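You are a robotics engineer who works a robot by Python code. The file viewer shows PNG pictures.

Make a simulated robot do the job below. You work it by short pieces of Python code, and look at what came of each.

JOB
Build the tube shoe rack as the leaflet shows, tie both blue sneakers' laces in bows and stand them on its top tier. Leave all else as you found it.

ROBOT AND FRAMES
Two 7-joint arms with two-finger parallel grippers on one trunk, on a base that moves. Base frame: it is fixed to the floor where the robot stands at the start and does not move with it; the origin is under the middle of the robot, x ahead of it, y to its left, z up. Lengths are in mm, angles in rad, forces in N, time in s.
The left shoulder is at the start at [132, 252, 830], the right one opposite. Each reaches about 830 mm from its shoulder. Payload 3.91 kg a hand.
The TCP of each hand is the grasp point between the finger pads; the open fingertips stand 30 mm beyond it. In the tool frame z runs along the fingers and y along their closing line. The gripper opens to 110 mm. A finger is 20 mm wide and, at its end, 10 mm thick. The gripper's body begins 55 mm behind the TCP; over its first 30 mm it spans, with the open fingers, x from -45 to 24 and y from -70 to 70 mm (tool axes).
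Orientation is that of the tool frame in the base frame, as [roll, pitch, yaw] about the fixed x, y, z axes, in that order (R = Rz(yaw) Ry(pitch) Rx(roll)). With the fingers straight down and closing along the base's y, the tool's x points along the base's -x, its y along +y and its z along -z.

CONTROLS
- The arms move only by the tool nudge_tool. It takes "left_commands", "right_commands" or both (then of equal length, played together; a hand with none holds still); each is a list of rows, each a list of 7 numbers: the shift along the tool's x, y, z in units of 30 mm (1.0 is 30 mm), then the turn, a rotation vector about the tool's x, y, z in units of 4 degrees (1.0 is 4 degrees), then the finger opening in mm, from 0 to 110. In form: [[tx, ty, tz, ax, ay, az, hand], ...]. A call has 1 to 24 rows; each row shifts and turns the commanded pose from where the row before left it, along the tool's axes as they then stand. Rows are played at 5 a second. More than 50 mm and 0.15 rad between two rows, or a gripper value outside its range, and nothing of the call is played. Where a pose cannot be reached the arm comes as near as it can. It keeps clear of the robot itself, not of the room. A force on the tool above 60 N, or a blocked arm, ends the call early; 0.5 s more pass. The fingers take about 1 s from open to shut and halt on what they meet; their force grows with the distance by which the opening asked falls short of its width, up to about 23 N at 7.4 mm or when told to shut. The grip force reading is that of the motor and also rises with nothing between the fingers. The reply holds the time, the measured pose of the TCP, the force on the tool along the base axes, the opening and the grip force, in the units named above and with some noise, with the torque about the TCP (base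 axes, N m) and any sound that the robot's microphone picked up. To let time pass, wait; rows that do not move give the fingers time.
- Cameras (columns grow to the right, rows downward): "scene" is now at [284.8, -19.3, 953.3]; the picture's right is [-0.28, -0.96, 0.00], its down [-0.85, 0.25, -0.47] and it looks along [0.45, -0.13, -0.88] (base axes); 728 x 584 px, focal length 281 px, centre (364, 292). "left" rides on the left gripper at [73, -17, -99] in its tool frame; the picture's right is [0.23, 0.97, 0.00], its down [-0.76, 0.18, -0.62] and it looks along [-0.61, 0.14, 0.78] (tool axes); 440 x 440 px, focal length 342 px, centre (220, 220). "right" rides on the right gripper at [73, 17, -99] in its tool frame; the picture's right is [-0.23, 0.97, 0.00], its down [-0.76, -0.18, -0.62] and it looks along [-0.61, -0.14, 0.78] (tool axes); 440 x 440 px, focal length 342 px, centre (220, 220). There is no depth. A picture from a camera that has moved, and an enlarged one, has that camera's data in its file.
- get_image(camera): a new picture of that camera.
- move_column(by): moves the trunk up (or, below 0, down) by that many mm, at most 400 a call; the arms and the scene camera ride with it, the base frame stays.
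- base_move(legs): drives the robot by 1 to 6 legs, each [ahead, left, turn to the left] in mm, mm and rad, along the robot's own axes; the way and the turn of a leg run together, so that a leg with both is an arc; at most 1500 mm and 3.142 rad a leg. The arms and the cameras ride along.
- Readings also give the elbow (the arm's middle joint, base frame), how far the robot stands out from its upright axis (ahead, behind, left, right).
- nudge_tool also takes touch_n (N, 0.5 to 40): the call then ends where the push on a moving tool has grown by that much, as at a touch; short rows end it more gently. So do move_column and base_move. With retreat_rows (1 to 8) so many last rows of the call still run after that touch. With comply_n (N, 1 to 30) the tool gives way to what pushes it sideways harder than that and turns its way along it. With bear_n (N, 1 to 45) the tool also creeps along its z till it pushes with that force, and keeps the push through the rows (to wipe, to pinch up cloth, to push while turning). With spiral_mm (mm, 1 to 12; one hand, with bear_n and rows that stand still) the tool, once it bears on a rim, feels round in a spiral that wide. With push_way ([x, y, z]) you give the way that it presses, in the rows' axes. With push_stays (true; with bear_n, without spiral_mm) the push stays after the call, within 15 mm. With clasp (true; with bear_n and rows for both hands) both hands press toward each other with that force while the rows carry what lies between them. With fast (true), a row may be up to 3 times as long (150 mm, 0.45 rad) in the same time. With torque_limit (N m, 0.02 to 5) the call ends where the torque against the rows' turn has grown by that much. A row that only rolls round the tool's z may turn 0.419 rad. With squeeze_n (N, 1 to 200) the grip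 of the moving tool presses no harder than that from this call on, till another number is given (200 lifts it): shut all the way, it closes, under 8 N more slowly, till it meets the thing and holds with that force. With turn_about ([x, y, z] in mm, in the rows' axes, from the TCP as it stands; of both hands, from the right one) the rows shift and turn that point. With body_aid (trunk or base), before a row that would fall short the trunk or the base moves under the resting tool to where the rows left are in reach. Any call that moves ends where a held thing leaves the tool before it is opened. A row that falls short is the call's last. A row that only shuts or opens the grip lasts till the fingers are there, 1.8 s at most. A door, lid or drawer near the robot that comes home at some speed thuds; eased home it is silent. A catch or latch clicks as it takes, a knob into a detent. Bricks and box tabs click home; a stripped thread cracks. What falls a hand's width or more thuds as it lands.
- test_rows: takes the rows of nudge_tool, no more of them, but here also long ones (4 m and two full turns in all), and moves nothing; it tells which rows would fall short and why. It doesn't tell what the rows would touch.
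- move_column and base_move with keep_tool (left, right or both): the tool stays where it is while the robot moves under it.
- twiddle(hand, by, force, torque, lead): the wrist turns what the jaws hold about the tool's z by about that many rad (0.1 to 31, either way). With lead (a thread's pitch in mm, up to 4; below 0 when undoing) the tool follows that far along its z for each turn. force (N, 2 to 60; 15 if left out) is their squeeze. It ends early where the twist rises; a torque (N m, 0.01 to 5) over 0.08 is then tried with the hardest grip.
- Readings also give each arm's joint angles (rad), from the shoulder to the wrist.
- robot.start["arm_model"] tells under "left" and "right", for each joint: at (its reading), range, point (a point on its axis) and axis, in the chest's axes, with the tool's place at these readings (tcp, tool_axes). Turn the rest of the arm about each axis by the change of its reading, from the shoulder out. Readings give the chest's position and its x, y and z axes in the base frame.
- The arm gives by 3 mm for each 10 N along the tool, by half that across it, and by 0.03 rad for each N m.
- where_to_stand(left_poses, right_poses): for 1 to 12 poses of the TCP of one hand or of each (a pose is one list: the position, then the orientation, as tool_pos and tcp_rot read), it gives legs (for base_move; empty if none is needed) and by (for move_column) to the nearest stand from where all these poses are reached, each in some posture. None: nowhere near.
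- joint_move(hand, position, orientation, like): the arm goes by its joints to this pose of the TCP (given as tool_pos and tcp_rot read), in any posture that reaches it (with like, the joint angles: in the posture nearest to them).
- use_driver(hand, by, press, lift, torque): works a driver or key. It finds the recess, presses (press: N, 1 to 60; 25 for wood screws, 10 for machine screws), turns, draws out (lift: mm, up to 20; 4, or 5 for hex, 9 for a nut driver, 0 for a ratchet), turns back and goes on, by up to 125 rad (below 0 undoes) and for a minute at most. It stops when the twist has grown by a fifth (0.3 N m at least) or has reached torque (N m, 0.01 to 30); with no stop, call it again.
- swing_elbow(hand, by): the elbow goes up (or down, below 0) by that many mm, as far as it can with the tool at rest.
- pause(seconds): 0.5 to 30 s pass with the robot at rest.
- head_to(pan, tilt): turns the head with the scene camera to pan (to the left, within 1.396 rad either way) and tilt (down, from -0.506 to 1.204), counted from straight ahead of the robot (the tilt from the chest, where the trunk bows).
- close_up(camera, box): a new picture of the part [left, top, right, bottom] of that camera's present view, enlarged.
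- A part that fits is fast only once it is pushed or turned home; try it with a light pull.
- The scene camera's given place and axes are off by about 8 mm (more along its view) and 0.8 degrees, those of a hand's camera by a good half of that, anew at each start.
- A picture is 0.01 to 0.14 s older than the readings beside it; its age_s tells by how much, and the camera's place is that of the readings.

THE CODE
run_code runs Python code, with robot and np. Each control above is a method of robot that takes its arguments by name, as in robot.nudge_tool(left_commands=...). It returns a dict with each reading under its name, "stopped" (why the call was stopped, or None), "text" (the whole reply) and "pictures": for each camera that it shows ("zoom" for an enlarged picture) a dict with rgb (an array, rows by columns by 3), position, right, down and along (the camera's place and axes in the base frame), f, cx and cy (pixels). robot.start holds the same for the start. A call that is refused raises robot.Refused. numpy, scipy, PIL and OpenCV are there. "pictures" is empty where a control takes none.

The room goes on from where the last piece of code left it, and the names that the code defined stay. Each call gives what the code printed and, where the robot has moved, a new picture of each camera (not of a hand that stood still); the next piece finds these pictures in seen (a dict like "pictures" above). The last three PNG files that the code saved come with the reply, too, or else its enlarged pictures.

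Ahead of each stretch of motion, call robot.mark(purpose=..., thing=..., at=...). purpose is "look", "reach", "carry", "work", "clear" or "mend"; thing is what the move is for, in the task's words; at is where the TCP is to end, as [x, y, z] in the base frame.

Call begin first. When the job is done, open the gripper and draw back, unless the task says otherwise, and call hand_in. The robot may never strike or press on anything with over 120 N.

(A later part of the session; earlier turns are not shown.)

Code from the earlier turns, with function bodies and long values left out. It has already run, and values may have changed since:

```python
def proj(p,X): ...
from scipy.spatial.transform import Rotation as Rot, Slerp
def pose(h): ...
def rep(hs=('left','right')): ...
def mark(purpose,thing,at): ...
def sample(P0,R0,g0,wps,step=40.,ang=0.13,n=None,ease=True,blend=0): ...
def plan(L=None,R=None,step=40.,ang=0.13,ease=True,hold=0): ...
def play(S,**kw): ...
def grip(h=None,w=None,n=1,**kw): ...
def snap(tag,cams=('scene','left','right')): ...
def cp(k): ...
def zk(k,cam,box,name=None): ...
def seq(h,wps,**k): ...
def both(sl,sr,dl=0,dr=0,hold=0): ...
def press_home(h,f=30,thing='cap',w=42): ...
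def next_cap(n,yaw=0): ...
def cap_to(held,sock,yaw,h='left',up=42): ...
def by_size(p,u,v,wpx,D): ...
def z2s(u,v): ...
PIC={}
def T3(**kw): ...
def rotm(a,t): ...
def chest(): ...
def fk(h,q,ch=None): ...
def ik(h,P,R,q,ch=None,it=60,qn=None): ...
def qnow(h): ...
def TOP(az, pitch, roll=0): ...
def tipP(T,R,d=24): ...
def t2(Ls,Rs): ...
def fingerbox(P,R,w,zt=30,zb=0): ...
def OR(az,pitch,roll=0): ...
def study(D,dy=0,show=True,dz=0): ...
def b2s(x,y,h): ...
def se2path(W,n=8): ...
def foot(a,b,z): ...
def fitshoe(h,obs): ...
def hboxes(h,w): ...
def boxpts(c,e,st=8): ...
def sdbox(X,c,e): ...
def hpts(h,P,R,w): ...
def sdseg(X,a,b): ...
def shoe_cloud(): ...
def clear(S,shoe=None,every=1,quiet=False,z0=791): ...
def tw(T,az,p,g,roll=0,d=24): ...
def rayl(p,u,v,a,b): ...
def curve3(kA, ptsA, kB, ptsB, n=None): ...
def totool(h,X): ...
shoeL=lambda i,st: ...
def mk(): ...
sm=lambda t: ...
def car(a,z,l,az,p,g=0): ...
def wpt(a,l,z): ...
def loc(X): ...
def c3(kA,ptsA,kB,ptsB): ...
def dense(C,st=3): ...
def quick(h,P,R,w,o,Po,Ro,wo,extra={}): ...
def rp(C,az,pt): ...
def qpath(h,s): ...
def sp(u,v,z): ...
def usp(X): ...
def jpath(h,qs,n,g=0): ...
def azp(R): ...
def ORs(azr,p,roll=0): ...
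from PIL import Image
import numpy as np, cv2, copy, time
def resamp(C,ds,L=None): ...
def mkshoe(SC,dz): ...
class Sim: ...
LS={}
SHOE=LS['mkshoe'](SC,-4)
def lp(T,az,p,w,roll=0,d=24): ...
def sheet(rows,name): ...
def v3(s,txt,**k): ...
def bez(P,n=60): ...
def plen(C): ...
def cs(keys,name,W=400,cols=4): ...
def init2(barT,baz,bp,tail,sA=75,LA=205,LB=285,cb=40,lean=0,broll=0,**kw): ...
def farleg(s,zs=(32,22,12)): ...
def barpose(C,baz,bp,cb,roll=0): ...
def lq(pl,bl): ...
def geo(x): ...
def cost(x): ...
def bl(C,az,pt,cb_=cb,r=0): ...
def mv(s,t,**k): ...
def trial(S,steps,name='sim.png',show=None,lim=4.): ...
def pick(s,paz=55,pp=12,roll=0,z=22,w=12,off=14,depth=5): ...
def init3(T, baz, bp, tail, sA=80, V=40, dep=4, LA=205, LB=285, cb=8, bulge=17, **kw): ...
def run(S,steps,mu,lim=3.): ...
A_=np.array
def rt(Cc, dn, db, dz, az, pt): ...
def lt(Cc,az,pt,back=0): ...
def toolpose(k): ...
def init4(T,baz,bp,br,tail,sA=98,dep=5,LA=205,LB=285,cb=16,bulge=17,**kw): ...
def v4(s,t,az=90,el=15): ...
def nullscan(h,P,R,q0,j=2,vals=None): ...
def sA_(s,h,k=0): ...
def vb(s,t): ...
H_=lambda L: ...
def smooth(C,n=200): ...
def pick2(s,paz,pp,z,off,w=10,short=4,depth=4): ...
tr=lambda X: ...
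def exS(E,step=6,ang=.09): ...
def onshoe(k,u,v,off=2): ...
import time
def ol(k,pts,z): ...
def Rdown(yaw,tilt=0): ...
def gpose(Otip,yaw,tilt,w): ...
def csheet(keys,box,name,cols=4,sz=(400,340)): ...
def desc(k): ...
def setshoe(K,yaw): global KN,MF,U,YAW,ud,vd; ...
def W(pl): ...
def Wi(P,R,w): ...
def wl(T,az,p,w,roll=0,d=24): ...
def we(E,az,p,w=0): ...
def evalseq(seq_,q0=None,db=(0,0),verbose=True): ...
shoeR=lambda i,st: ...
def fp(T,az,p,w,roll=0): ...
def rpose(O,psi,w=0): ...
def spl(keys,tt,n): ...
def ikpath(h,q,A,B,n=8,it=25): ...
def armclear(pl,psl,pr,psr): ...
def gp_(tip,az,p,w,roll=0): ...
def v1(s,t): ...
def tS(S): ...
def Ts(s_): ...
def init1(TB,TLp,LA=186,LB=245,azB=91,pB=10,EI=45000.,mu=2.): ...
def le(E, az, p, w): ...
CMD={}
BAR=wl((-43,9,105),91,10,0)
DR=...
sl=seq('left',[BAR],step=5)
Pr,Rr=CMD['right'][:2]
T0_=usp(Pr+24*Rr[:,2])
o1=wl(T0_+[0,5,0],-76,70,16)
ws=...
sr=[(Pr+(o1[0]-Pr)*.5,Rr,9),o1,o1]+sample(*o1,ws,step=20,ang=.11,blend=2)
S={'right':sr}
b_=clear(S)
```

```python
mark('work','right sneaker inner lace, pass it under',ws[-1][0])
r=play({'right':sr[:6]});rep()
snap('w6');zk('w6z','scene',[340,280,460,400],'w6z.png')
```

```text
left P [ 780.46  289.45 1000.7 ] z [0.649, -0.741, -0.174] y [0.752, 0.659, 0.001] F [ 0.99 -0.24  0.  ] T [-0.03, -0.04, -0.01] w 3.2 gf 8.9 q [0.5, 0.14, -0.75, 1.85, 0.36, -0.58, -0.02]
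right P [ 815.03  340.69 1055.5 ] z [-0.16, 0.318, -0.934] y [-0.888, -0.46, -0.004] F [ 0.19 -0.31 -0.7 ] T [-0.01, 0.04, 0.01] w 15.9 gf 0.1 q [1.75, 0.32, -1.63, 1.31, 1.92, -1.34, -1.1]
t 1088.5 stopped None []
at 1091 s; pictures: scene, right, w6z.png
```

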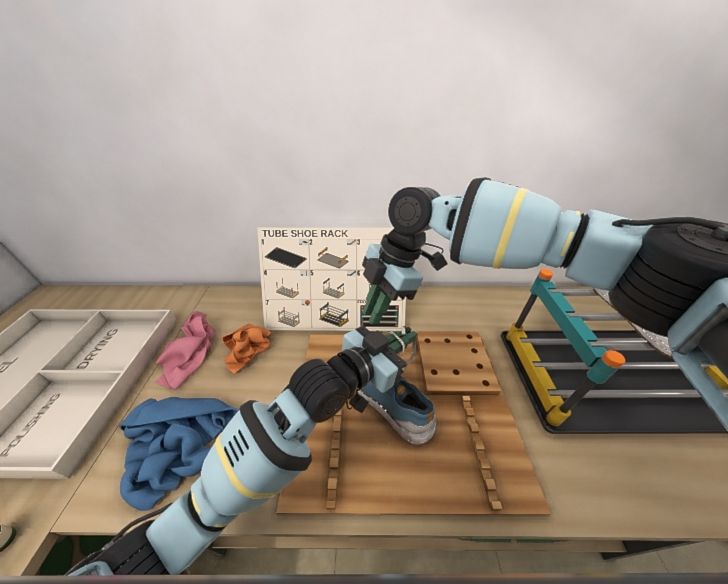

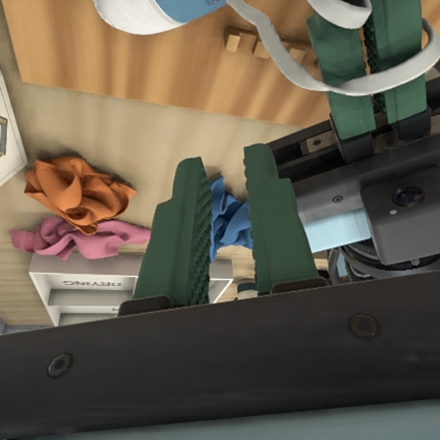

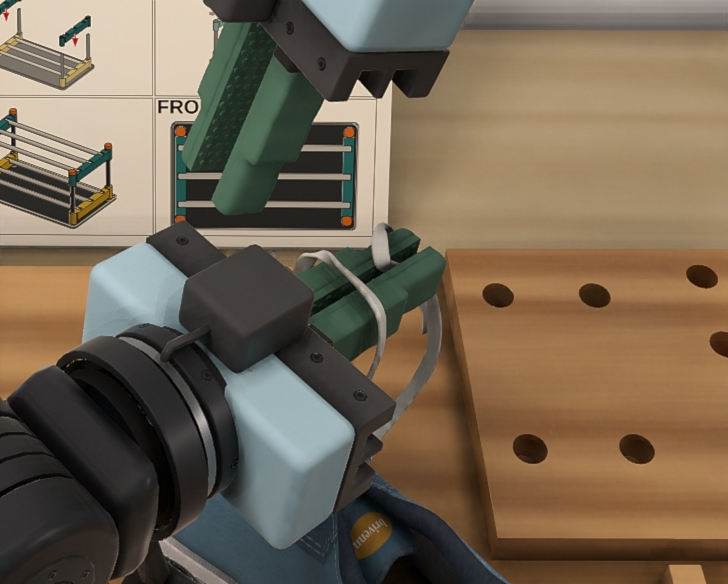

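```python
snap('w6',('left',))
r=play({'right':sr[6:]});rep()
snap('w7');zk('w7z','scene',[350,300,470,420],'w7z.png');zk('w7rz','right',[60,0,400,300],'w7rz.png')
Image.fromarray(PIC['w7l']['rgb']).resize((660,660)).save('w7l.png')
```

```text
left P [ 780.42  289.36 1001.  ] z [0.649, -0.741, -0.174] y [0.752, 0.659, 0.001] F [ 0.07 -0.8   0.4 ] T [-0.03, -0.05, 0.02] w 3.2 gf 9.1 q [0.5, 0.14, -0.75, 1.85, 0.36, -0.58, -0.02]
right P [725.22 200.72 987.1 ] z [0.503, 0.806, -0.313] y [-0.831, 0.35, -0.433] F [-0.11  0.49 -0.5 ] T [0.05, -0.03, 0.0] w 15.9 gf 0.0 q [1.12, 1.17, -1.53, 2.11, 1.7, 0.01, -1.1]
t 1095.4 stopped None []
at 1095 s; pictures: scene, right, w7z.png, w7rz.png, w7l.png
```

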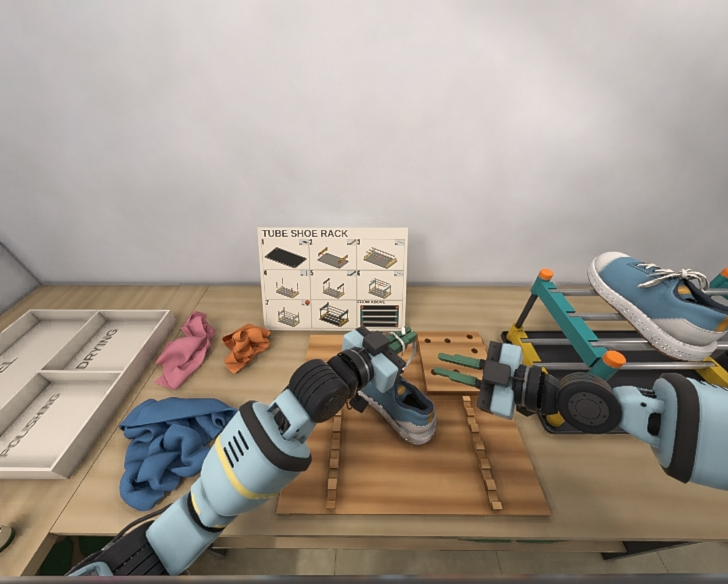

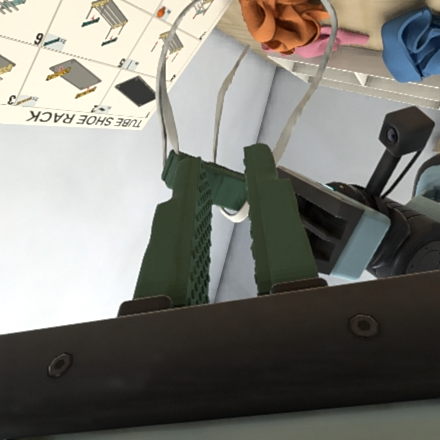

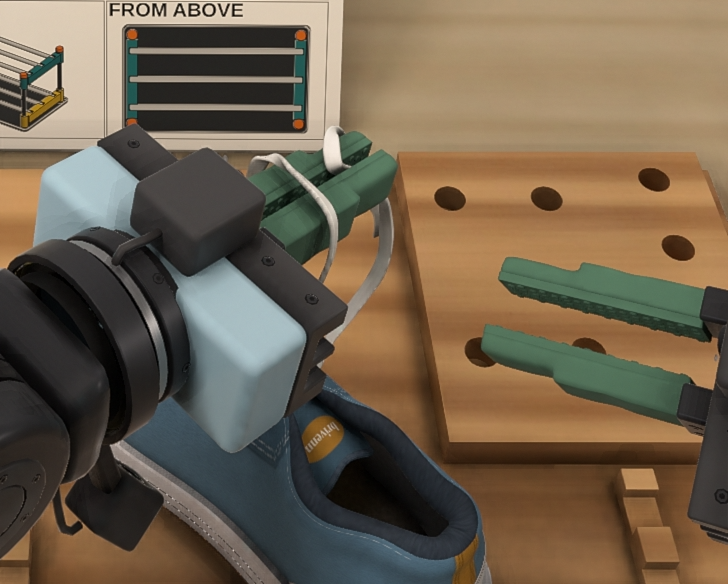

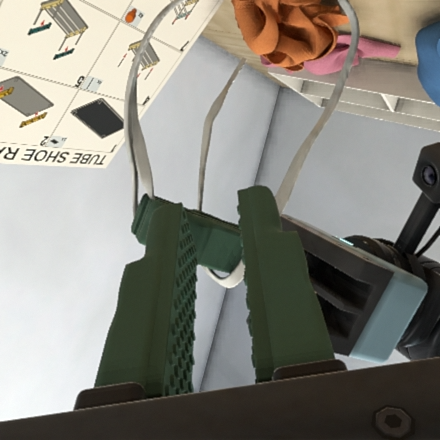

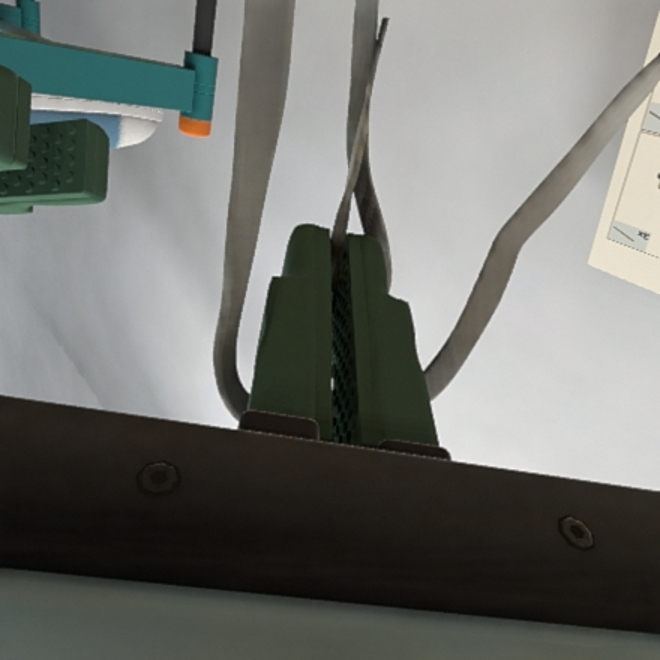

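```python
plf=[(287,260),(305,235),(325,200),(338,165),(365,130),(400,85),(440,42),(470,10)]
XF=c3('w7rz',[(200,205),(201,175),(205,140),(210,115),(225,90),(238,68),(245,58)],'w7l',plf);print('far',usp(XF).tolist())
XF2=c3('w7rz',[(200,205),(201,175),(205,140),(210,115),(225,90)],'w6r',[(330,90),(300,82),(275,50),(258,20),(230,0),(215,-15)]);print('far2',usp(XF2).tolist())
XN=c3('w7rz',[(283,215),(295,170),(315,135),(338,95),(353,50),(352,15)],'w7l',[(160,275),(148,240),(157,180),(165,120),(175,60),(180,0),(185,-80),(190,-200)]);print('near',usp(XN).tolist())
XN2=c3('w7z',[(325,205),(334,235),(331,262),(322,282)],'w7rz',[(240,280),(262,250),(283,215),(295,170),(315,135),(338,95),(353,50),(352,15)]);print('near2',usp(XN2).tolist())
XA=c3('w7z',[(385,205),(386,240),(378,270),(355,305),(335,335)],'w7rz',[(137,210),(134,160),(130,110),(133,65),(145,25),(160,0),(180,-20)]);print('A',usp(XA).tolist())
X,e=T3(w7rz=(127,125),w7l=(256,13));print('A tail end?',usp(X),e)
print(usp(cp('w7r')['position']))
```

```text
res [0.2, 0.2, 0.4, 0.2, 0.2, 7.2, 13.0]
far [[-8.8, 40.3, 99.5], [-11.3, 42.5, 83.4], [-11.9, 46.8, 64.7], [-10.9, 50.2, 51.7], [-4.4, 53.1, 37.2], [-0.5, 53.0, 28.3], [1.1, 51.5, 25.8]]
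res [0.0, 0.0, 0.2, 0.2, 0.0]
far2 [[-8.9, 39.8, 99.5], [-11.1, 42.9, 83.4], [-11.5, 47.6, 64.9], [-10.1, 52.1, 51.6], [-3.8, 54.6, 37.0]]
res [0.4, 0.0, 0.2, 0.0, 7.4, 14.4]
near [[13.4, -11.8, 88.4], [12.4, -12.2, 66.8], [17.4, -12.1, 49.9], [22.0, -13.5, 31.7], [17.6, -17.0, 17.5], [7.5, -20.3, 10.3]]
res [6.6, 0.2, 0.2, 0.2]
near2 [[0.5, -5.6, 127.4], [0.4, -12.7, 121.1], [3.5, -15.3, 109.7], [7.1, -15.1, 100.5]]
res [0.2, 0.2, 0.0, 1.8, 17.6]
A [[-60.0, 6.4, 70.2], [-64.9, 5.8, 42.0], [-61.7, 5.0, 23.4], [-51.1, 6.8, 6.3], [-44.0, 8.6, 0.9]]
A tail end? [-61.7   9.9  52.4] [12.7, 12.7]
[-102.6 -194.1   57.3]
at 1095 s; pictures: none, as the robot has not moved
```

```python
def init1b(EI=45000.,mu=2.):
    PB_,RB_,_=lp((-44,9,105),91,10,3.);sy=np.sign(RB_[1,1]);tB=lambda x,y,z:PB_+RB_@A_([x,y*sy,z],float)
    a=smooth([(-16,0,-5),(-40,6,-1),(-55,6,11),(-65,5,36),(-66,8,66),(-62,12,95),(-56,14,116),tB(-20,3,22),tB(-10,0,16)])
    A=LS['resamp'](np.vstack([a,[tB(10,0,14)],[tB(62,0,20)]]),3,plen(a)+72)
    b=smooth([(16,0,-5),(24,-8,10),(22,-13,32),(15,-14,60),(10,-15,95),(2,-13,120),(-3,0,127),(-6,20,127),(-9,35,113),(-11,42,83),(-11,50,55),(-4,54,37),(3,57,22)])
    print(plen(a),plen(b));B=LS['resamp'](b,3,plen(b))
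    s=LS['Sim']([A,B],SHOE,EI=EI,mu=mu);s.hand={'right':(PB_,RB_,3.)};s.h0=dict(s.hand);s.grab('right');s.l0=0;return s
s=init1b();s.relax(25);rows=[v1(s,'0')]
B=s.x[s.off[1]:];j=B[:,2].argmax();k=j+np.argmax(B[j:,2]<55);Tq=B[k].copy();print(Tq,k*3)
Rq=lp(Tq,-16,16,24,27)[1];print(Rq.T.round(2));Tq=Tq+6*Rq[:,2]
s.hand['left']=lp(Tq-95*Rq[:,2],-16,16,24,27);print(s.move(left=lp(Tq,-16,16,24,27),dmax=2,its=4));print(s.move(left=lp(Tq,-16,16,3,27)),s.att['left'][0]*3-s.off[1]*3)
S1p=s.cp()
def trial1(S,steps,show=None,lim=4.,mu=None,name='sim.png'):
    s=S.cp();rows=[]
    if mu: s.mu=mu
    for i,(L,R) in enumerate(steps):
        pl,pb=lp(L[0],L[1],L[2],3,L[3]),lp(R[0],R[1],R[2],3,R[3])
        r=s.move(lim=lim,dmax=1.,its=6,left=pl,right=pb);print(i,r,quick('right',*W(pl),'left',*W(pb)))
        if show is None or i in show or r[0]!='ok': rows.append(v1(s,str(i)))
        if r[0]!='ok': break
    if name: sheet(rows,name)
    return s
EX1=[(((-17,28,52),-18,16,27),((-30,6,96),91,25,0)),(((-23,0,48),-28,18,24),((-12,0,82),91,46,0)),(((-26,-14,36),-40,22,16),((10,0,72),91,66,0)),(((-38,-16,30),-50,26,8),((34,0,84),91,70,0)),(((-72,-10,34),-58,36,0),((80,0,72),90,56,0))]
s=trial1(S1p,EX1)
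```

```text
181.19096935426995 287.5739754105849
[-13.84  47.46  52.17] 252
[[-0.5  -0.11 -0.86]
 [-0.82  0.37  0.44]
 [ 0.26  0.92 -0.28]]
('ok', array([0., 0.]))
('ok', array([0.15, 0.01])) [243 246 249 252 255 258 261]
0 ('ok', array([0.43, 0.09])) {'ofing': 7.5, 'obody': 49.2, 'shoe': 24.7}
1 ('ok', array([0.37, 3.93])) {'ofing': 16.1, 'obody': 69.8, 'shoe': 26.3}
2 ('STOP 0.03', array([0.1 , 4.45])) {'ofing': 32.0, 'obody': 81.3, 'shoe': 29.2}
at 1095 s; pictures: sim.png
```

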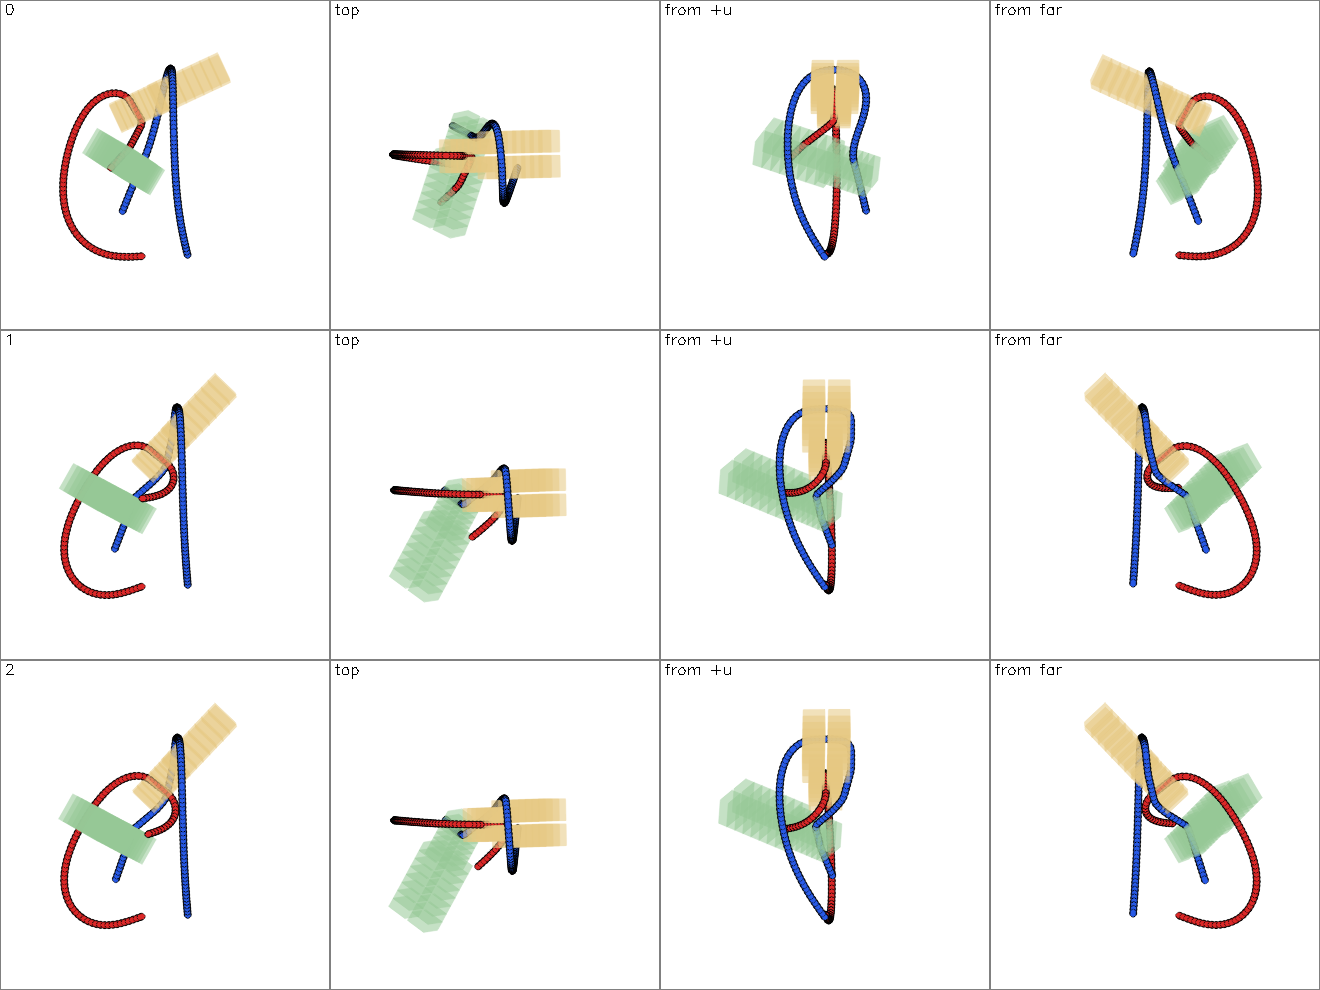

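```python
EX1=[(((-11,46,54),-16,16,27),((-24,9,94),91,34,0)),(((-9,38,54),-18,16,27),((-5,9,85),91,60,0)),(((-8,34,52),-20,16,27),((2,9,88),91,78,0)),(((-8,32,48),-22,16,25),((8,9,126),91,78,0)),(((-22,-8,42),-32,20,18),((36,6,112),91,72,0)),(((-62,-22,38),-52,32,6),((78,0,80),90,58,0)),(((-130,-6,15),-60,46,0),((135,0,28),88,44,0))]
t0=time.time();s=trial1(S1p,EX1,show=(1,2,3,4,5,6));print(time.time()-t0)
```

```text
0 ('ok', array([0.02, 0.17])) {'ofing': 2.8, 'obody': 45.2, 'shoe': 18.7}
1 ('STOP 0.73', array([4.21, 0.01])) {'ofing': 8.8, 'obody': 51.4, 'shoe': 21.1}
4.0717644691467285
at 1095 s; pictures: sim.png
```

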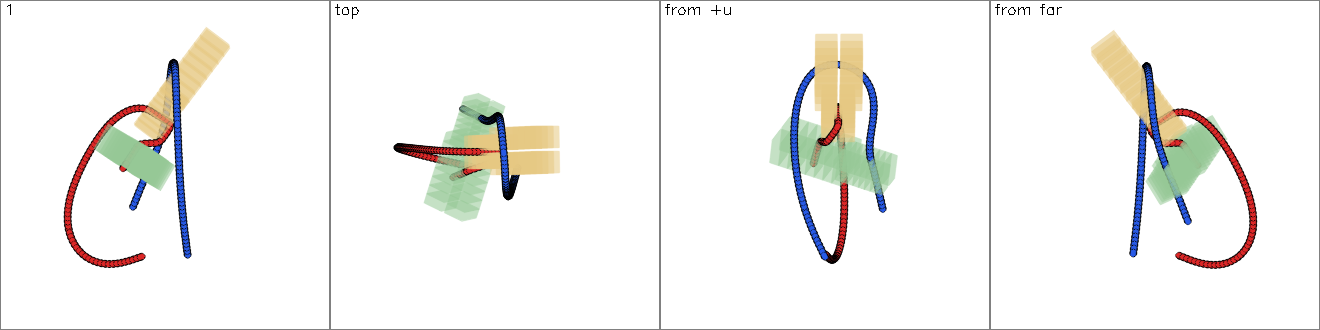

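```python
EX1=[(((-12,46,52),-16,16,27),((-20,9,98),91,30,0)),(((-12,40,50),-18,16,27),((3,9,79),91,55,0)),(((-10,34,49),-20,16,27),((17,9,69),91,78,0)),(((-8,30,46),-22,16,25),((24,9,116),91,78,0)),(((-22,-10,42),-32,20,18),((46,6,106),91,72,0)),(((-62,-22,38),-52,32,6),((82,0,78),90,58,0)),(((-130,-6,15),-60,46,0),((135,0,28),88,44,0))]
t0=time.time();s=trial1(S1p,EX1,show=(1,2,3,4,5,6),lim=10);print(time.time()-t0)
```

```text
0 ('ok', array([0.03, 0.13])) {'ofing': 10.0, 'obody': 52.2, 'shoe': 18.6}
1 ('ok', array([6.18, 0.2 ])) {'ofing': 12.5, 'obody': 57.1, 'shoe': 21.5}
2 ('ok', array([6.47, 0.06])) {'ofing': 10.0, 'obody': 43.9, 'shoe': 23.4}
3 ('ok', array([3.44, 0.09])) {'ofing': 49.8, 'obody': 91.4, 'shoe': 20.8}
4 ('ok', array([0.03, 0.06])) {'ofing': 71.0, 'obody': 113.7, 'shoe': 32.5}
5 ('ok', array([0.56, 0.16])) {'ofing': 123.2, 'obody': 182.9, 'shoe': 48.9}
6 ('ok', array([0.08, 0.08])) {'ofing': 238.1, 'obody': 296.9, 'shoe': 91.5}
20.922871589660645
at 1095 s; pictures: sim.png
```

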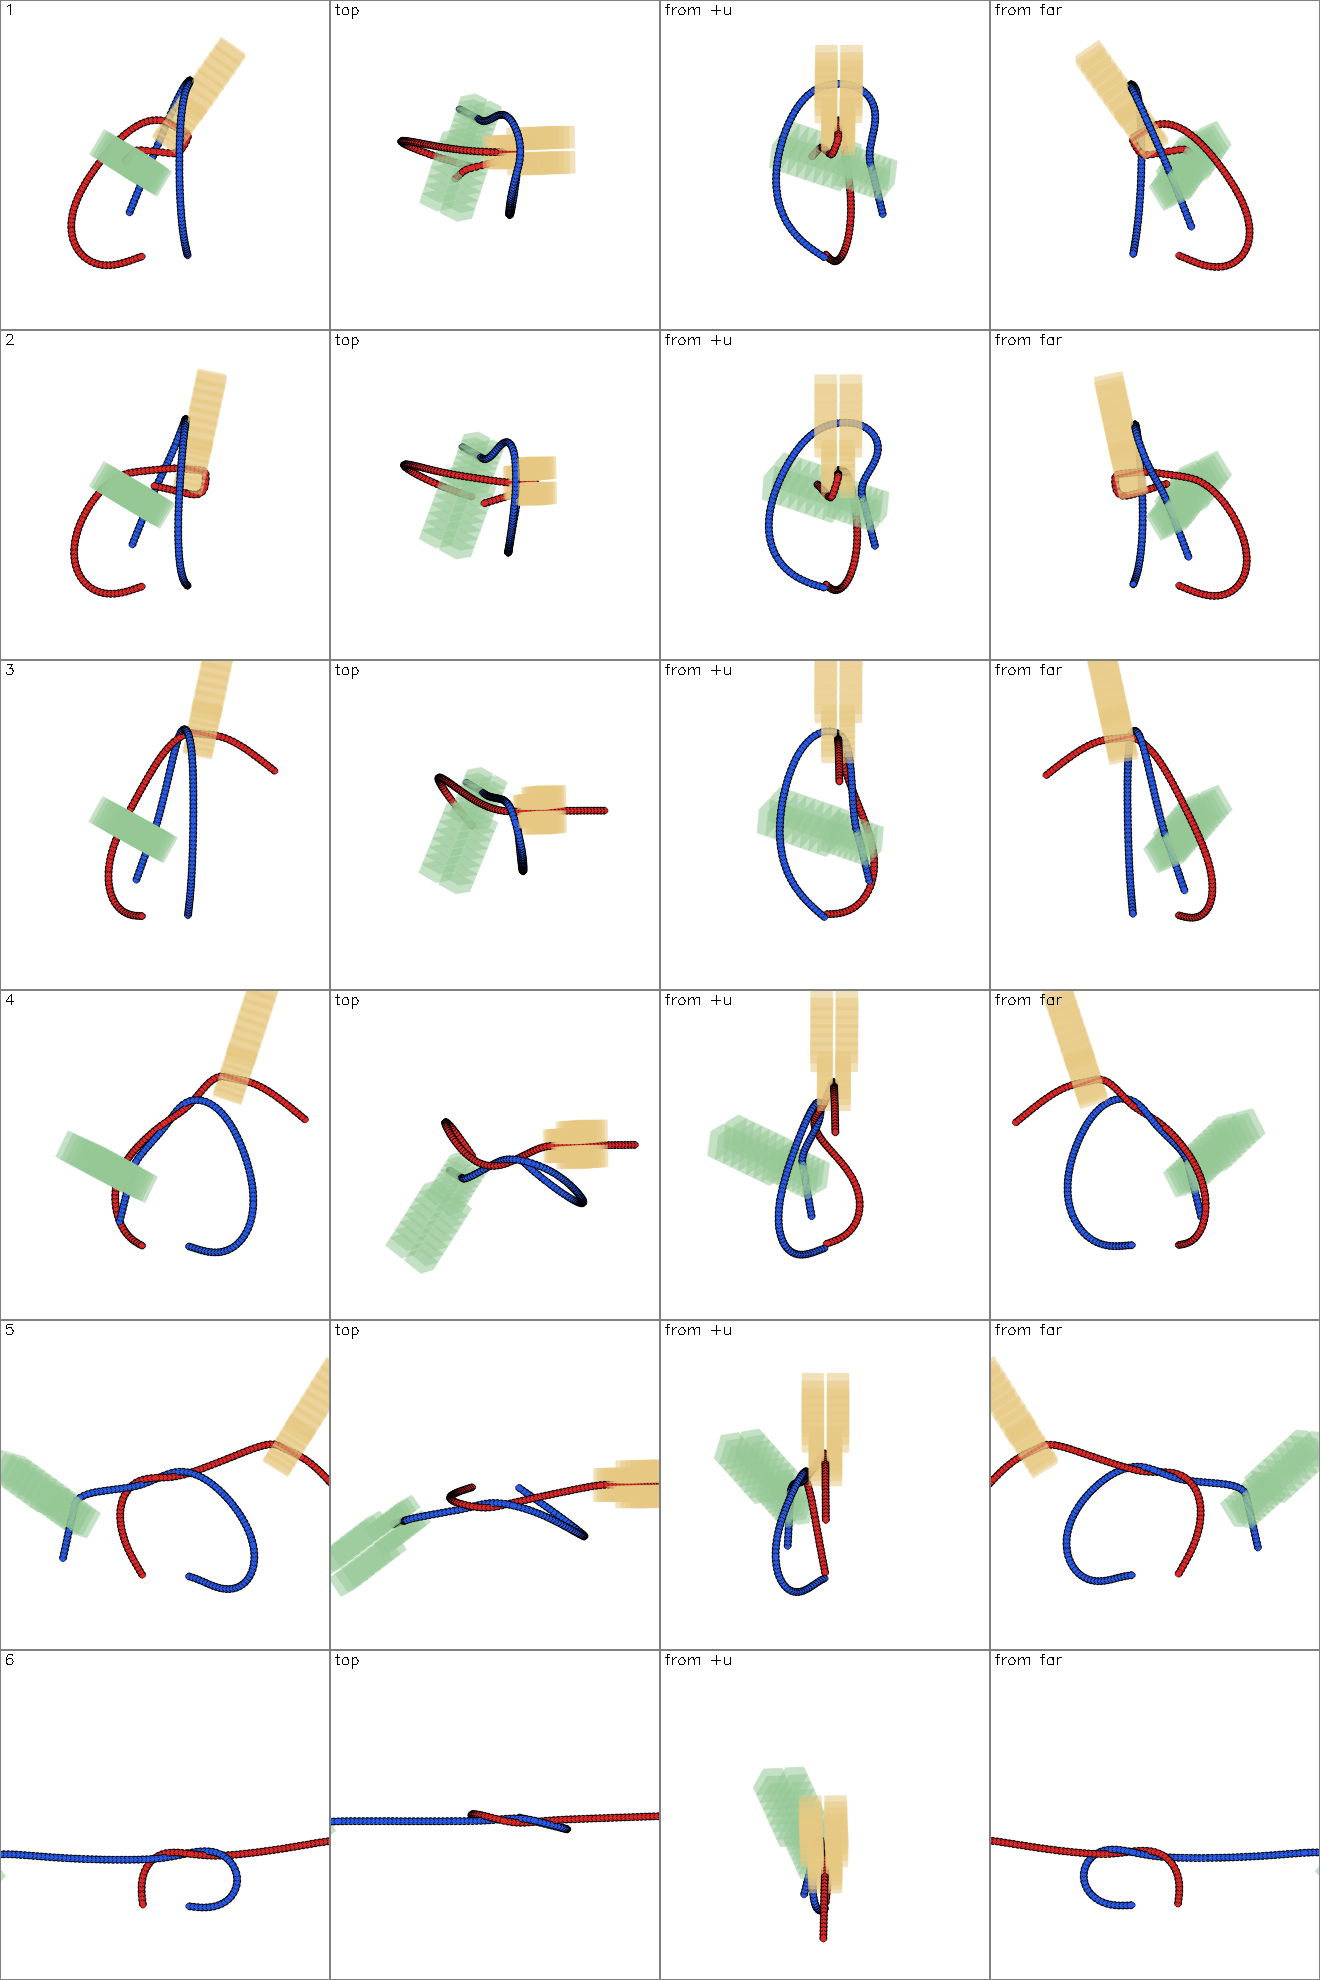

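```python
def exS(E,step=6,ang=.09,start=None,w=(0,0)):
    sl,sr=[],[];cur=start or {h:(*(CMD.get(h) or pose(h))[:2],0) for h in('left','right')}
    for L,R in E:
        tgt={'right':wl(L[0],L[1],L[2],0,L[3]),'left':wl(R[0],R[1],R[2],0,R[3])}
        rv={h:Rot.from_matrix(tgt[h][1]@cur[h][1].T).as_rotvec() for h in cur};tp=lambda v:v[0]+24*v[1][:,2]
        n=int(max(max(np.linalg.norm(tp(tgt[h])-tp(cur[h]))/step,np.linalg.norm(rv[h])/ang) for h in cur))+1
        for j in range(1,n+1):
            for h,o in(('left',sl),('right',sr)):
                R_=Rot.from_rotvec(rv[h]*j/n).as_matrix()@cur[h][1];o.append((tp(cur[h])*(1-j/n)+tp(tgt[h])*j/n-24*R_[:,2],R_,w[0] if h=='right' else w[1]))
        cur=tgt
    return {'left':sl,'right':sr}
Rq=lp((0,0,0),-16,16,24,27)[1];Tq=A_([-10.6,50,55.])+6*Rq[:,2];print(Tq)
ap=[wl(Tq-78*Rq[:,2],-16,16,22,27),wl(Tq,-16,16,22,27)]
sr=seq('right',ap,step=14,blend=1)
Sx=exS(EX1+[(((-185,0,5),-62,56,0),((150,0,5),86,36,0))],step=18,ang=.12,start={'right':ap[-1],'left':BAR})
S={'right':sr+Sx['right'],'left':[BAR]*len(sr)+Sx['left']};print(len(sr),len(S['left']));clear(S);tS(S)
for h in S:
    Q,ps=qpath(h,S[h]);print(h,Q[len(sr)-1].round(2),Q[-1].round(2),ps[3].round(),ps[5].round(),np.abs(np.diff(Q,axis=0)).max().round(2))
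print([min(quick('right',*x,'left',*BAR).values()) for x in sr])
```

```text
[-9.01 55.54 53.35]
11 41
arms 162.6@21  | fingers 0.8@8 rfinb/tipb | hand-arm 72.6@10 lbody | hands -0.7@10 ltipb/body | l_armz 92.2@0  | l_bench 85.9@40 cam | l_jmarg 0.0@23  | l_shoe 63.0@10 cam | l_tipbench 96.4@40 tipb | l_tipshoe 64.1@21 tipb | r_armz 150.1@24  | r_bench 69.1@24 cam | r_jmarg 42.7@0  | r_shoe 16.5@10 cam | r_tipbench 97.4@40 tipa | r_tipshoe 31.4@26 tipa | rack -6.7@31 rarm
every row is in reach
right [ 1.37  0.74 -1.84  1.81  2.06  0.23 -1.32] [ 1.37  0.49 -1.33  0.81  1.89 -1.38 -1.62] [ 617.  -18. 1142.] [ 912.   45. 1076.] 0.13
left [ 0.5   0.15 -0.75  1.85  0.37 -0.58 -0.02] [ 0.22  0.57 -0.79  2.3   0.22 -0.96  0.27] [360. 777. 958.] [ 534.  531. 1025.] 0.18
[44.4, 31.9, 19.5, 7.7, 4.7, 4.7, 1.9, 1.9, 1.9, 1.9, -0.4]
at 1095 s; pictures: scene
```

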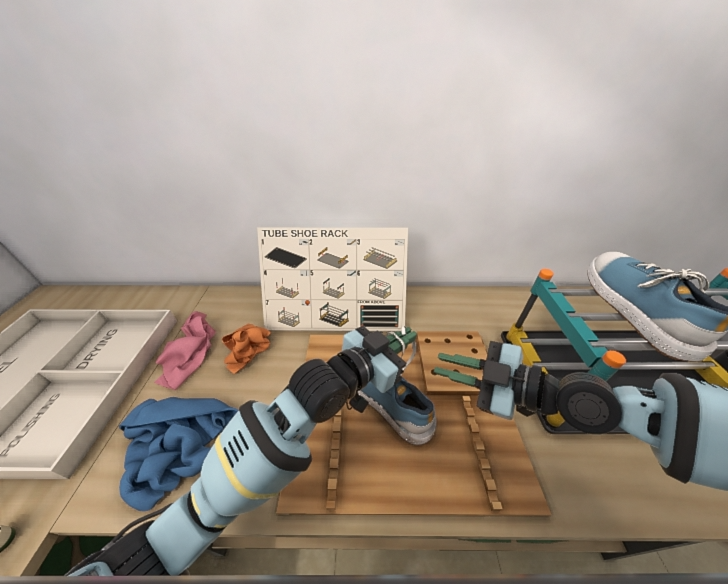

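```python
BAR2=wl((-44,9,113),91,3,0)
for z,az,p,ro,w in((53,-16,16,27,22),(52,-14,14,27,18),(51,-14,13,30,18),(52,-12,14,30,18),(52,-14,14,22,18)):
    Rq=lp((0,0,0),az,p,w,ro)[1];Tq=A_([-10,51,z+2.])+6*Rq[:,2]
    qs=[quick('right',*wl(Tq-d*Rq[:,2],az,p,w,ro),'left',*BAR2) for d in(0,15,30,50)]
    print(z,az,p,ro,w,{k:min(q_[k] for q_ in qs) for k in qs[0]})
EX1=[(((-12,46,52),-14,15,27),((-20,9,100),91,28,0)),(((-12,40,50),-17,16,27),((3,9,80),91,53,0)),(((-10,34,49),-20,17,27),((17,9,70),91,74,0)),(((-8,30,46),-22,19,25),((25,9,116),91,75,0)),(((-22,-10,42),-32,30,18),((47,6,106),91,70,0)),(((-62,-22,38),-52,50,6),((82,0,78),90,58,0)),(((-130,-8,15),-62,58,0),((130,0,28),88,44,0)),(((-180,-5,5),-64,60,0),((150,0,5),86,36,0))]
Rq=lp((0,0,0),-14,14,18,27)[1];Tq=A_([-10,51,54.])+6*Rq[:,2];ap=[wl(Tq-80*Rq[:,2],-14,14,18,27),wl(Tq,-14,14,18,27)]
sr=seq('right',ap,step=14,blend=1);sl=seq('left',[BAR2],step=4,ang=.03);S0_=both(sl,sr)
Sx=exS(EX1,step=18,ang=.12,start={'right':ap[-1],'left':BAR2})
S={h:S0_[h]+Sx[h] for h in Sx};print(len(sr),len(S['left']));clear(S);tS(S)
```

```text
53 -16 16 27 22 {'ofing': -1.0, 'obody': 18.5, 'shoe': 16.0}
52 -14 14 27 18 {'ofing': 0.9, 'obody': 20.4, 'shoe': 9.6}
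51 -14 13 30 18 {'ofing': 1.4, 'obody': 22.7, 'shoe': 11.7}
52 -12 14 30 18 {'ofing': 0.8, 'obody': 19.6, 'shoe': 10.1}
52 -14 14 22 18 {'ofing': 1.9, 'obody': 15.1, 'shoe': 2.3}
11 41
arms 162.2@10  | fingers 10.3@13 ltipb/finb | hand-arm 69.9@10 lbody | hands -0.0@10 ltipb/body | l_armz 90.2@10  | l_bench 85.9@40 cam | l_jmarg 0.0@25  | l_shoe 49.2@5 cam | l_tipbench 96.4@40 tipb | l_tipshoe 64.4@22 tipb | r_armz 149.3@10  | r_bench 71.3@10 cam | r_jmarg 42.6@0  | r_shoe 9.6@10 cam | r_tipbench 97.8@40 tipa | r_tipshoe 31.2@27 tipa | rack 28.9@40 rcam
every row is in reach
at 1095 s; pictures: scene
```

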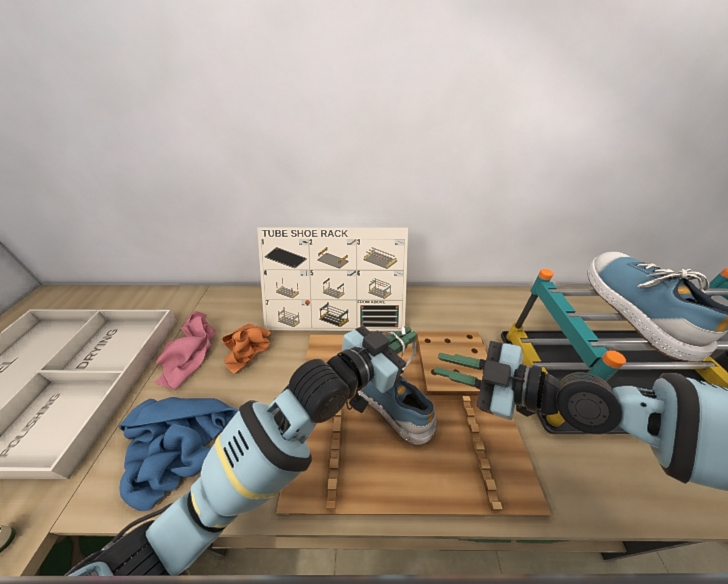

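```python
def hb2(h,w):
    B=dict(hboxes(h,w));B['rail']=(A_([0,0,-63.]),A_([18,70,8.]));B['body']=(A_([0,0,-88.]),A_([25,64,17.]));return B
def surf(B,P,R,st=4.):
    out={}
    for k,(c,e) in B.items():
        g=[np.linspace(-x,x,max(2,int(2*x/st)+1)) for x in e];M_=np.stack(np.meshgrid(*g),-1).reshape(-1,3);M_=M_[(np.abs(np.abs(M_)-e)<1e-6).any(1)];out[k]=(M_+c)@R.T+P
    return out
def gap2(pr,pl):
    X=surf(hb2('left',max(pl[2],3)),pl[0],pl[1]);best=(1e9,)
    for k,x in X.items():
        xo=(x-pr[0])@pr[1]
        for k2,(c,e) in hb2('right',max(pr[2],3)).items():
            d=sdbox(xo,c,e).min()
            if d<best[0]: best=(round(float(d),1),'l'+k,'r'+k2)
    return best
for z,az,p,ro,w,dep in((52,-14,14,27,18,12),(54,-9,15,30,18,9),(54,-6,16,32,18,9),(56,-10,15,28,18,9),(54,-10,15,30,18,7)):
    Rq=lp((0,0,0),az,p,w,ro)[1];Tq=A_([-10,51,z+2.])+(dep-6)*Rq[:,2];pp_=wl(Tq,az,p,w,ro)
    print(z,az,p,ro,w,dep,gap2(pp_,BAR2),gap2(pp_,BAR),quick('right',*pp_,'left',*BAR2)['shoe'])
```

```text
52 -14 14 27 18 12 (1.5, 'ltipb', 'rrail') (1.9, 'ltipb', 'rrail') 9.6
54 -9 15 30 18 9 (4.3, 'ltipb', 'rrail') (3.7, 'ltipb', 'rfinb') 7.8
54 -6 16 32 18 9 (3.8, 'ltipb', 'rrail') (3.2, 'ltipb', 'rfinb') 6.2
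56 -10 15 28 18 9 (4.5, 'ltipb', 'rrail') (2.7, 'ltipb', 'rfinb') 7.8
54 -10 15 30 18 7 (5.8, 'ltipb', 'rrail') (3.8, 'ltipb', 'rfinb') 9.9
at 1095 s; pictures: none, as the robot has not moved
```

```python
BAR2=wl((-44,13,112),85,4,0)
AZ,PP,RO=-10,15,30
Rq=lp((0,0,0),AZ,PP,20,RO)[1];Tq=A_([-10,51,56.])+2*Rq[:,2]
print(gap2(wl(Tq,AZ,PP,20,RO),BAR2))
ap=[wl(Tq-82*Rq[:,2],AZ,PP,20,RO),wl(Tq-33*Rq[:,2],AZ,PP,20,RO)]
sr=seq('right',ap,step=13,blend=1);sl=seq('left',[BAR2],step=4,ang=.035);S=both(sl,sr,hold=1);clear(S)
r=play(S);rep()
snap('w8');zk('w8z','scene',[350,300,470,420],'w8z.png');zk('w8rz','right',[110,0,350,240],'w8rz.png')
```

```text
(8.8, 'ltipb', 'rrail')
arms 165.9@9  | fingers 10.0@7 rfinb/tipb | hand-arm 84.5@9 lbody | hands 11.6@9 lbody/body | l_armz 79.5@5  | l_bench 117.7@5 cam | l_jmarg 45.7@5  | l_shoe 48.3@5 cam | l_tipbench 197.9@0 tipa | l_tipshoe 101.0@0 tipb | r_armz 164.4@8  | r_bench 85.6@8 cam | r_jmarg 41.3@0  | r_shoe 23.4@9 cam | r_tipbench 147.4@8 tipa | r_tipshoe 50.2@9 tipa | rack 55.7@0 rarm
left P [ 780.04  291.19 1006.5 ] z [0.732, -0.678, -0.071] y [0.68, 0.733, 0.003] F [ 0.31 -0.03  0.1 ] T [0.03, 0.01, 0.0] w 3.2 gf 9.2 q [0.39, 0.05, -0.69, 1.84, 0.2, -0.47, -0.02]
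right P [770.01 282.04 965.5 ] z [0.597, 0.758, -0.263] y [-0.761, 0.432, -0.484] F [ 0.2  -0.53  0.3 ] T [0.0, 0.0, 0.01] w 19.6 gf 0.0 q [1.46, 0.82, -1.99, 1.97, 2.25, 0.43, -1.52]
t 1097.6 stopped None []
at 1098 s; pictures: scene, right, left, w8z.png, w8rz.png
```

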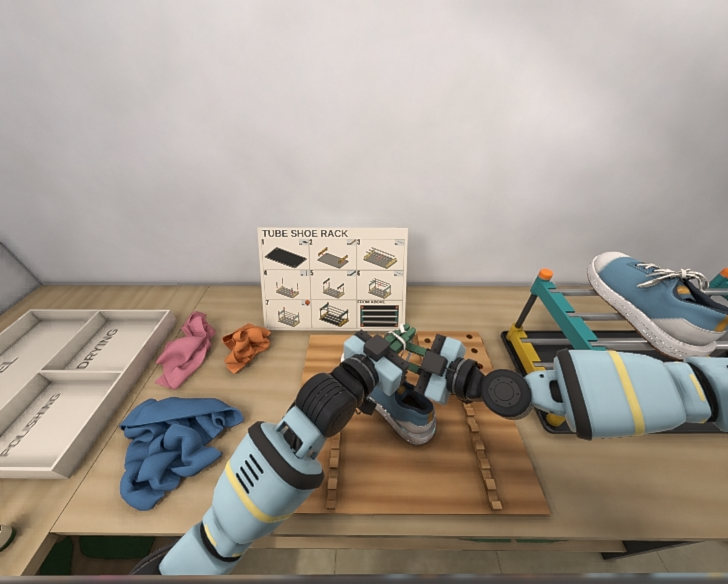

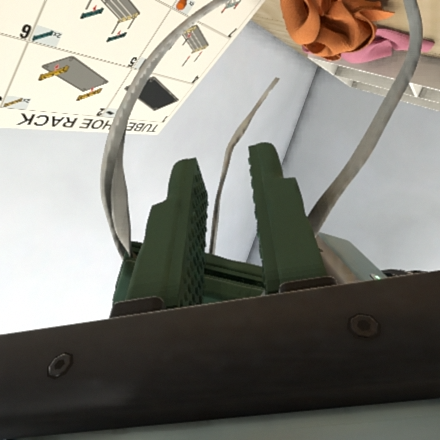

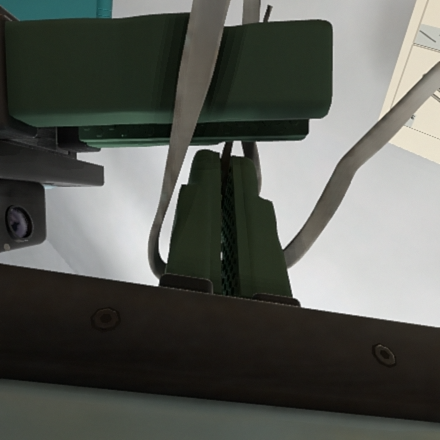

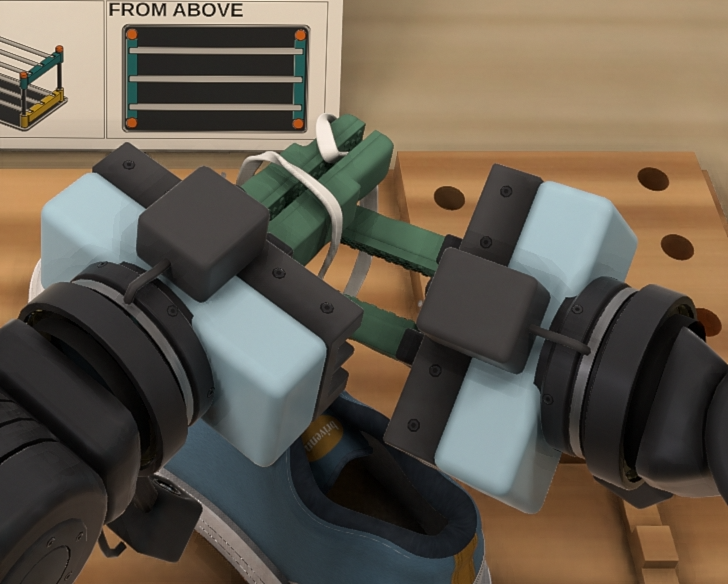

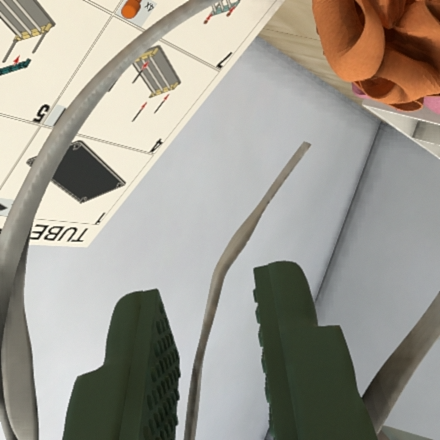

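```python
plf=[(285,260),(308,232),(332,200),(348,163),(375,130),(405,98),(440,65),(470,35)]
XF=c3('w8rz',[(191,435),(195,385),(207,325),(218,272),(243,232),(272,188),(307,145)],'w8l',plf);print(usp(XF).tolist());print([totool('right',x).round(1).tolist() for x in XF])
Pr,Rr=pose('right')
for c_ in((10,9.8,30),(10,-9.8,30)): print(c_,np.round(proj(cp('w8rz'),Pr+Rr@A_(c_))),np.round(proj(cp('w8l'),Pr+Rr@A_(c_))))
for c_ in((10,19.8,30),(-10,19.8,30),(-10,-9.8,30)): print(c_,np.round(proj(cp('w8l'),Pr+Rr@A_(c_))))
```

```text
res [0.0, 0.0, 0.0, 0.2, 0.2, 4.4, 16.8]
[[-5.1, 39.6, 104.8], [-7.0, 43.4, 91.3], [-8.0, 45.4, 74.5], [-7.8, 50.0, 61.0], [-3.5, 52.4, 49.4], [0.6, 52.9, 39.1], [4.5, 49.2, 33.1]]
[[-41.7, -15.6, 34.3], [-29.9, -11.7, 41.2], [-15.6, -5.0, 47.4], [-5.2, 0.4, 55.3], [1.9, 9.0, 61.3], [8.3, 17.3, 65.2], [11.7, 24.5, 63.9]]
(10, 9.8, 30) [248. 255.] [315.  38.]
(10, -9.8, 30) [161. 274.] [302.  67.]
(10, 19.8, 30) [324.  18.]
(-10, 19.8, 30) [322. 106.]
(-10, -9.8, 30) [302. 131.]
at 1098 s; pictures: none, as the robot has not moved
```

```python
Pr,Rr=CMD['right'][:2]
a=(Pr+Rr@A_([-1,4.5,14]),Rr,22);b=(Pr+Rr@A_([-1.5,5,34]),Rr,22);print(gap2(b,BAR2),quick('right',*b,'left',*BAR2))
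r=play(plan(R=[a,b],step=6,hold=1),touch_n=5);rep()
snap('w9');zk('w9rz','right',[150,60,330,240],'w9rz.png')
```

```text
(7.5, 'ltipb', 'rrail') {'ofing': 7.0, 'obody': 8.7, 'shoe': 4.7}
left P [ 780.09  291.28 1006.5 ] z [0.732, -0.678, -0.072] y [0.68, 0.733, 0.004] F [ 0.09 -0.04  0.3 ] T [-0.01, 0.04, -0.02] w 3.2 gf 9.0 q [0.39, 0.05, -0.69, 1.84, 0.2, -0.47, -0.02]
right P [788.12 311.14 955.1 ] z [0.594, 0.76, -0.264] y [-0.763, 0.428, -0.485] F [1.03 0.08 1.2 ] T [0.0, -0.02, -0.01] w 21.7 gf 0.0 q [1.45, 0.71, -1.98, 1.88, 2.28, 0.44, -1.52]
t 1099.6 stopped None []
at 1100 s; pictures: scene, right, w9rz.png
```

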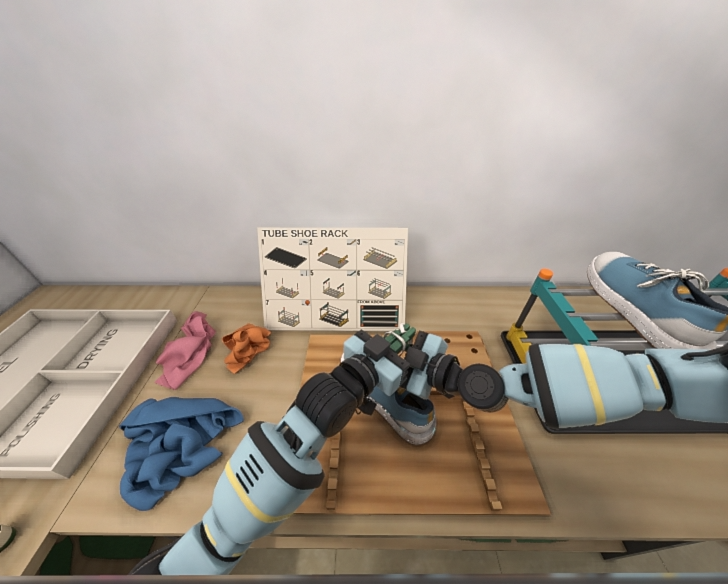

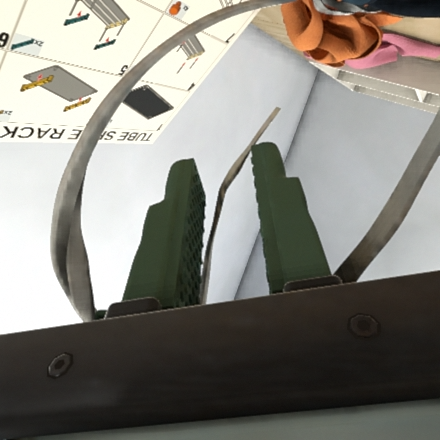

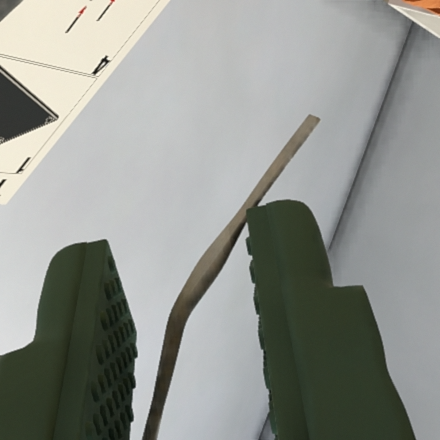

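```python
snap('w9',('left',));zk('w9lz','left',[240,0,440,280],'w9lz.png')
X,e=T3(w9rz=(313,118),w8rz=(307,145));print('end',totool('right',X).round(1),e)
X,e=T3(w9rz=(178,312),w8rz=(218,272));print('kink',totool('right',X).round(1),e)
```

```text
end [15.2 26.  44.5] [0.0, 0.0]
kink [-9.6 -4.1 30.8] [0.3, 0.3]
at 1100 s; pictures: w9lz.png
```

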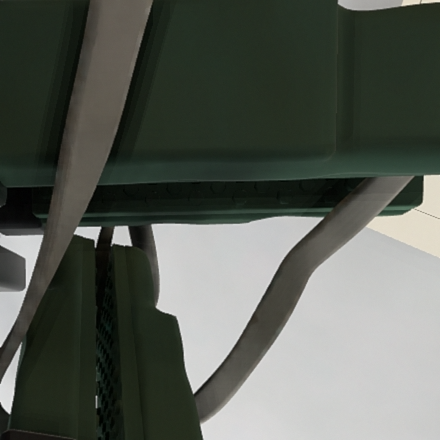

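```python
b2=(b[0]+b[1]@A_([-1,0,3]),b[1],22);print(gap2(b2,BAR2))
r=play({'right':[b2]});r=grip('right',0);rep()
snap('x0');zk('x0rz','right',[150,60,330,240],'x0rz.png');zk('x0lz','left',[240,0,440,280],'x0lz.png')
print(Ts([(*pose('right'),0)]),Ts([(*pose('left'),0)]))
```

```text
(4.4, 'ltipb', 'rrail')
left P [ 780.04  291.19 1006.5 ] z [0.73, -0.679, -0.072] y [0.681, 0.732, 0.004] F [-0.17 -0.36 -0.1 ] T [0.03, 0.01, -0.02] w 3.2 gf 9.4 q [0.39, 0.05, -0.69, 1.84, 0.2, -0.47, -0.02]
right P [789.23 315.47 954.1 ] z [0.594, 0.76, -0.264] y [-0.763, 0.428, -0.485] F [ 0.96  0.66 -0.4 ] T [-0.02, -0.02, -0.03] w 2.4 gf 23.0 q [1.45, 0.7, -1.98, 1.87, 2.28, 0.45, -1.52]
t 1101.1 stopped None []
[[-4.  56.3 53.8]] [[-43.7  12.5 110.8]]
at 1101 s; pictures: scene, right, x0rz.png, x0lz.png
```

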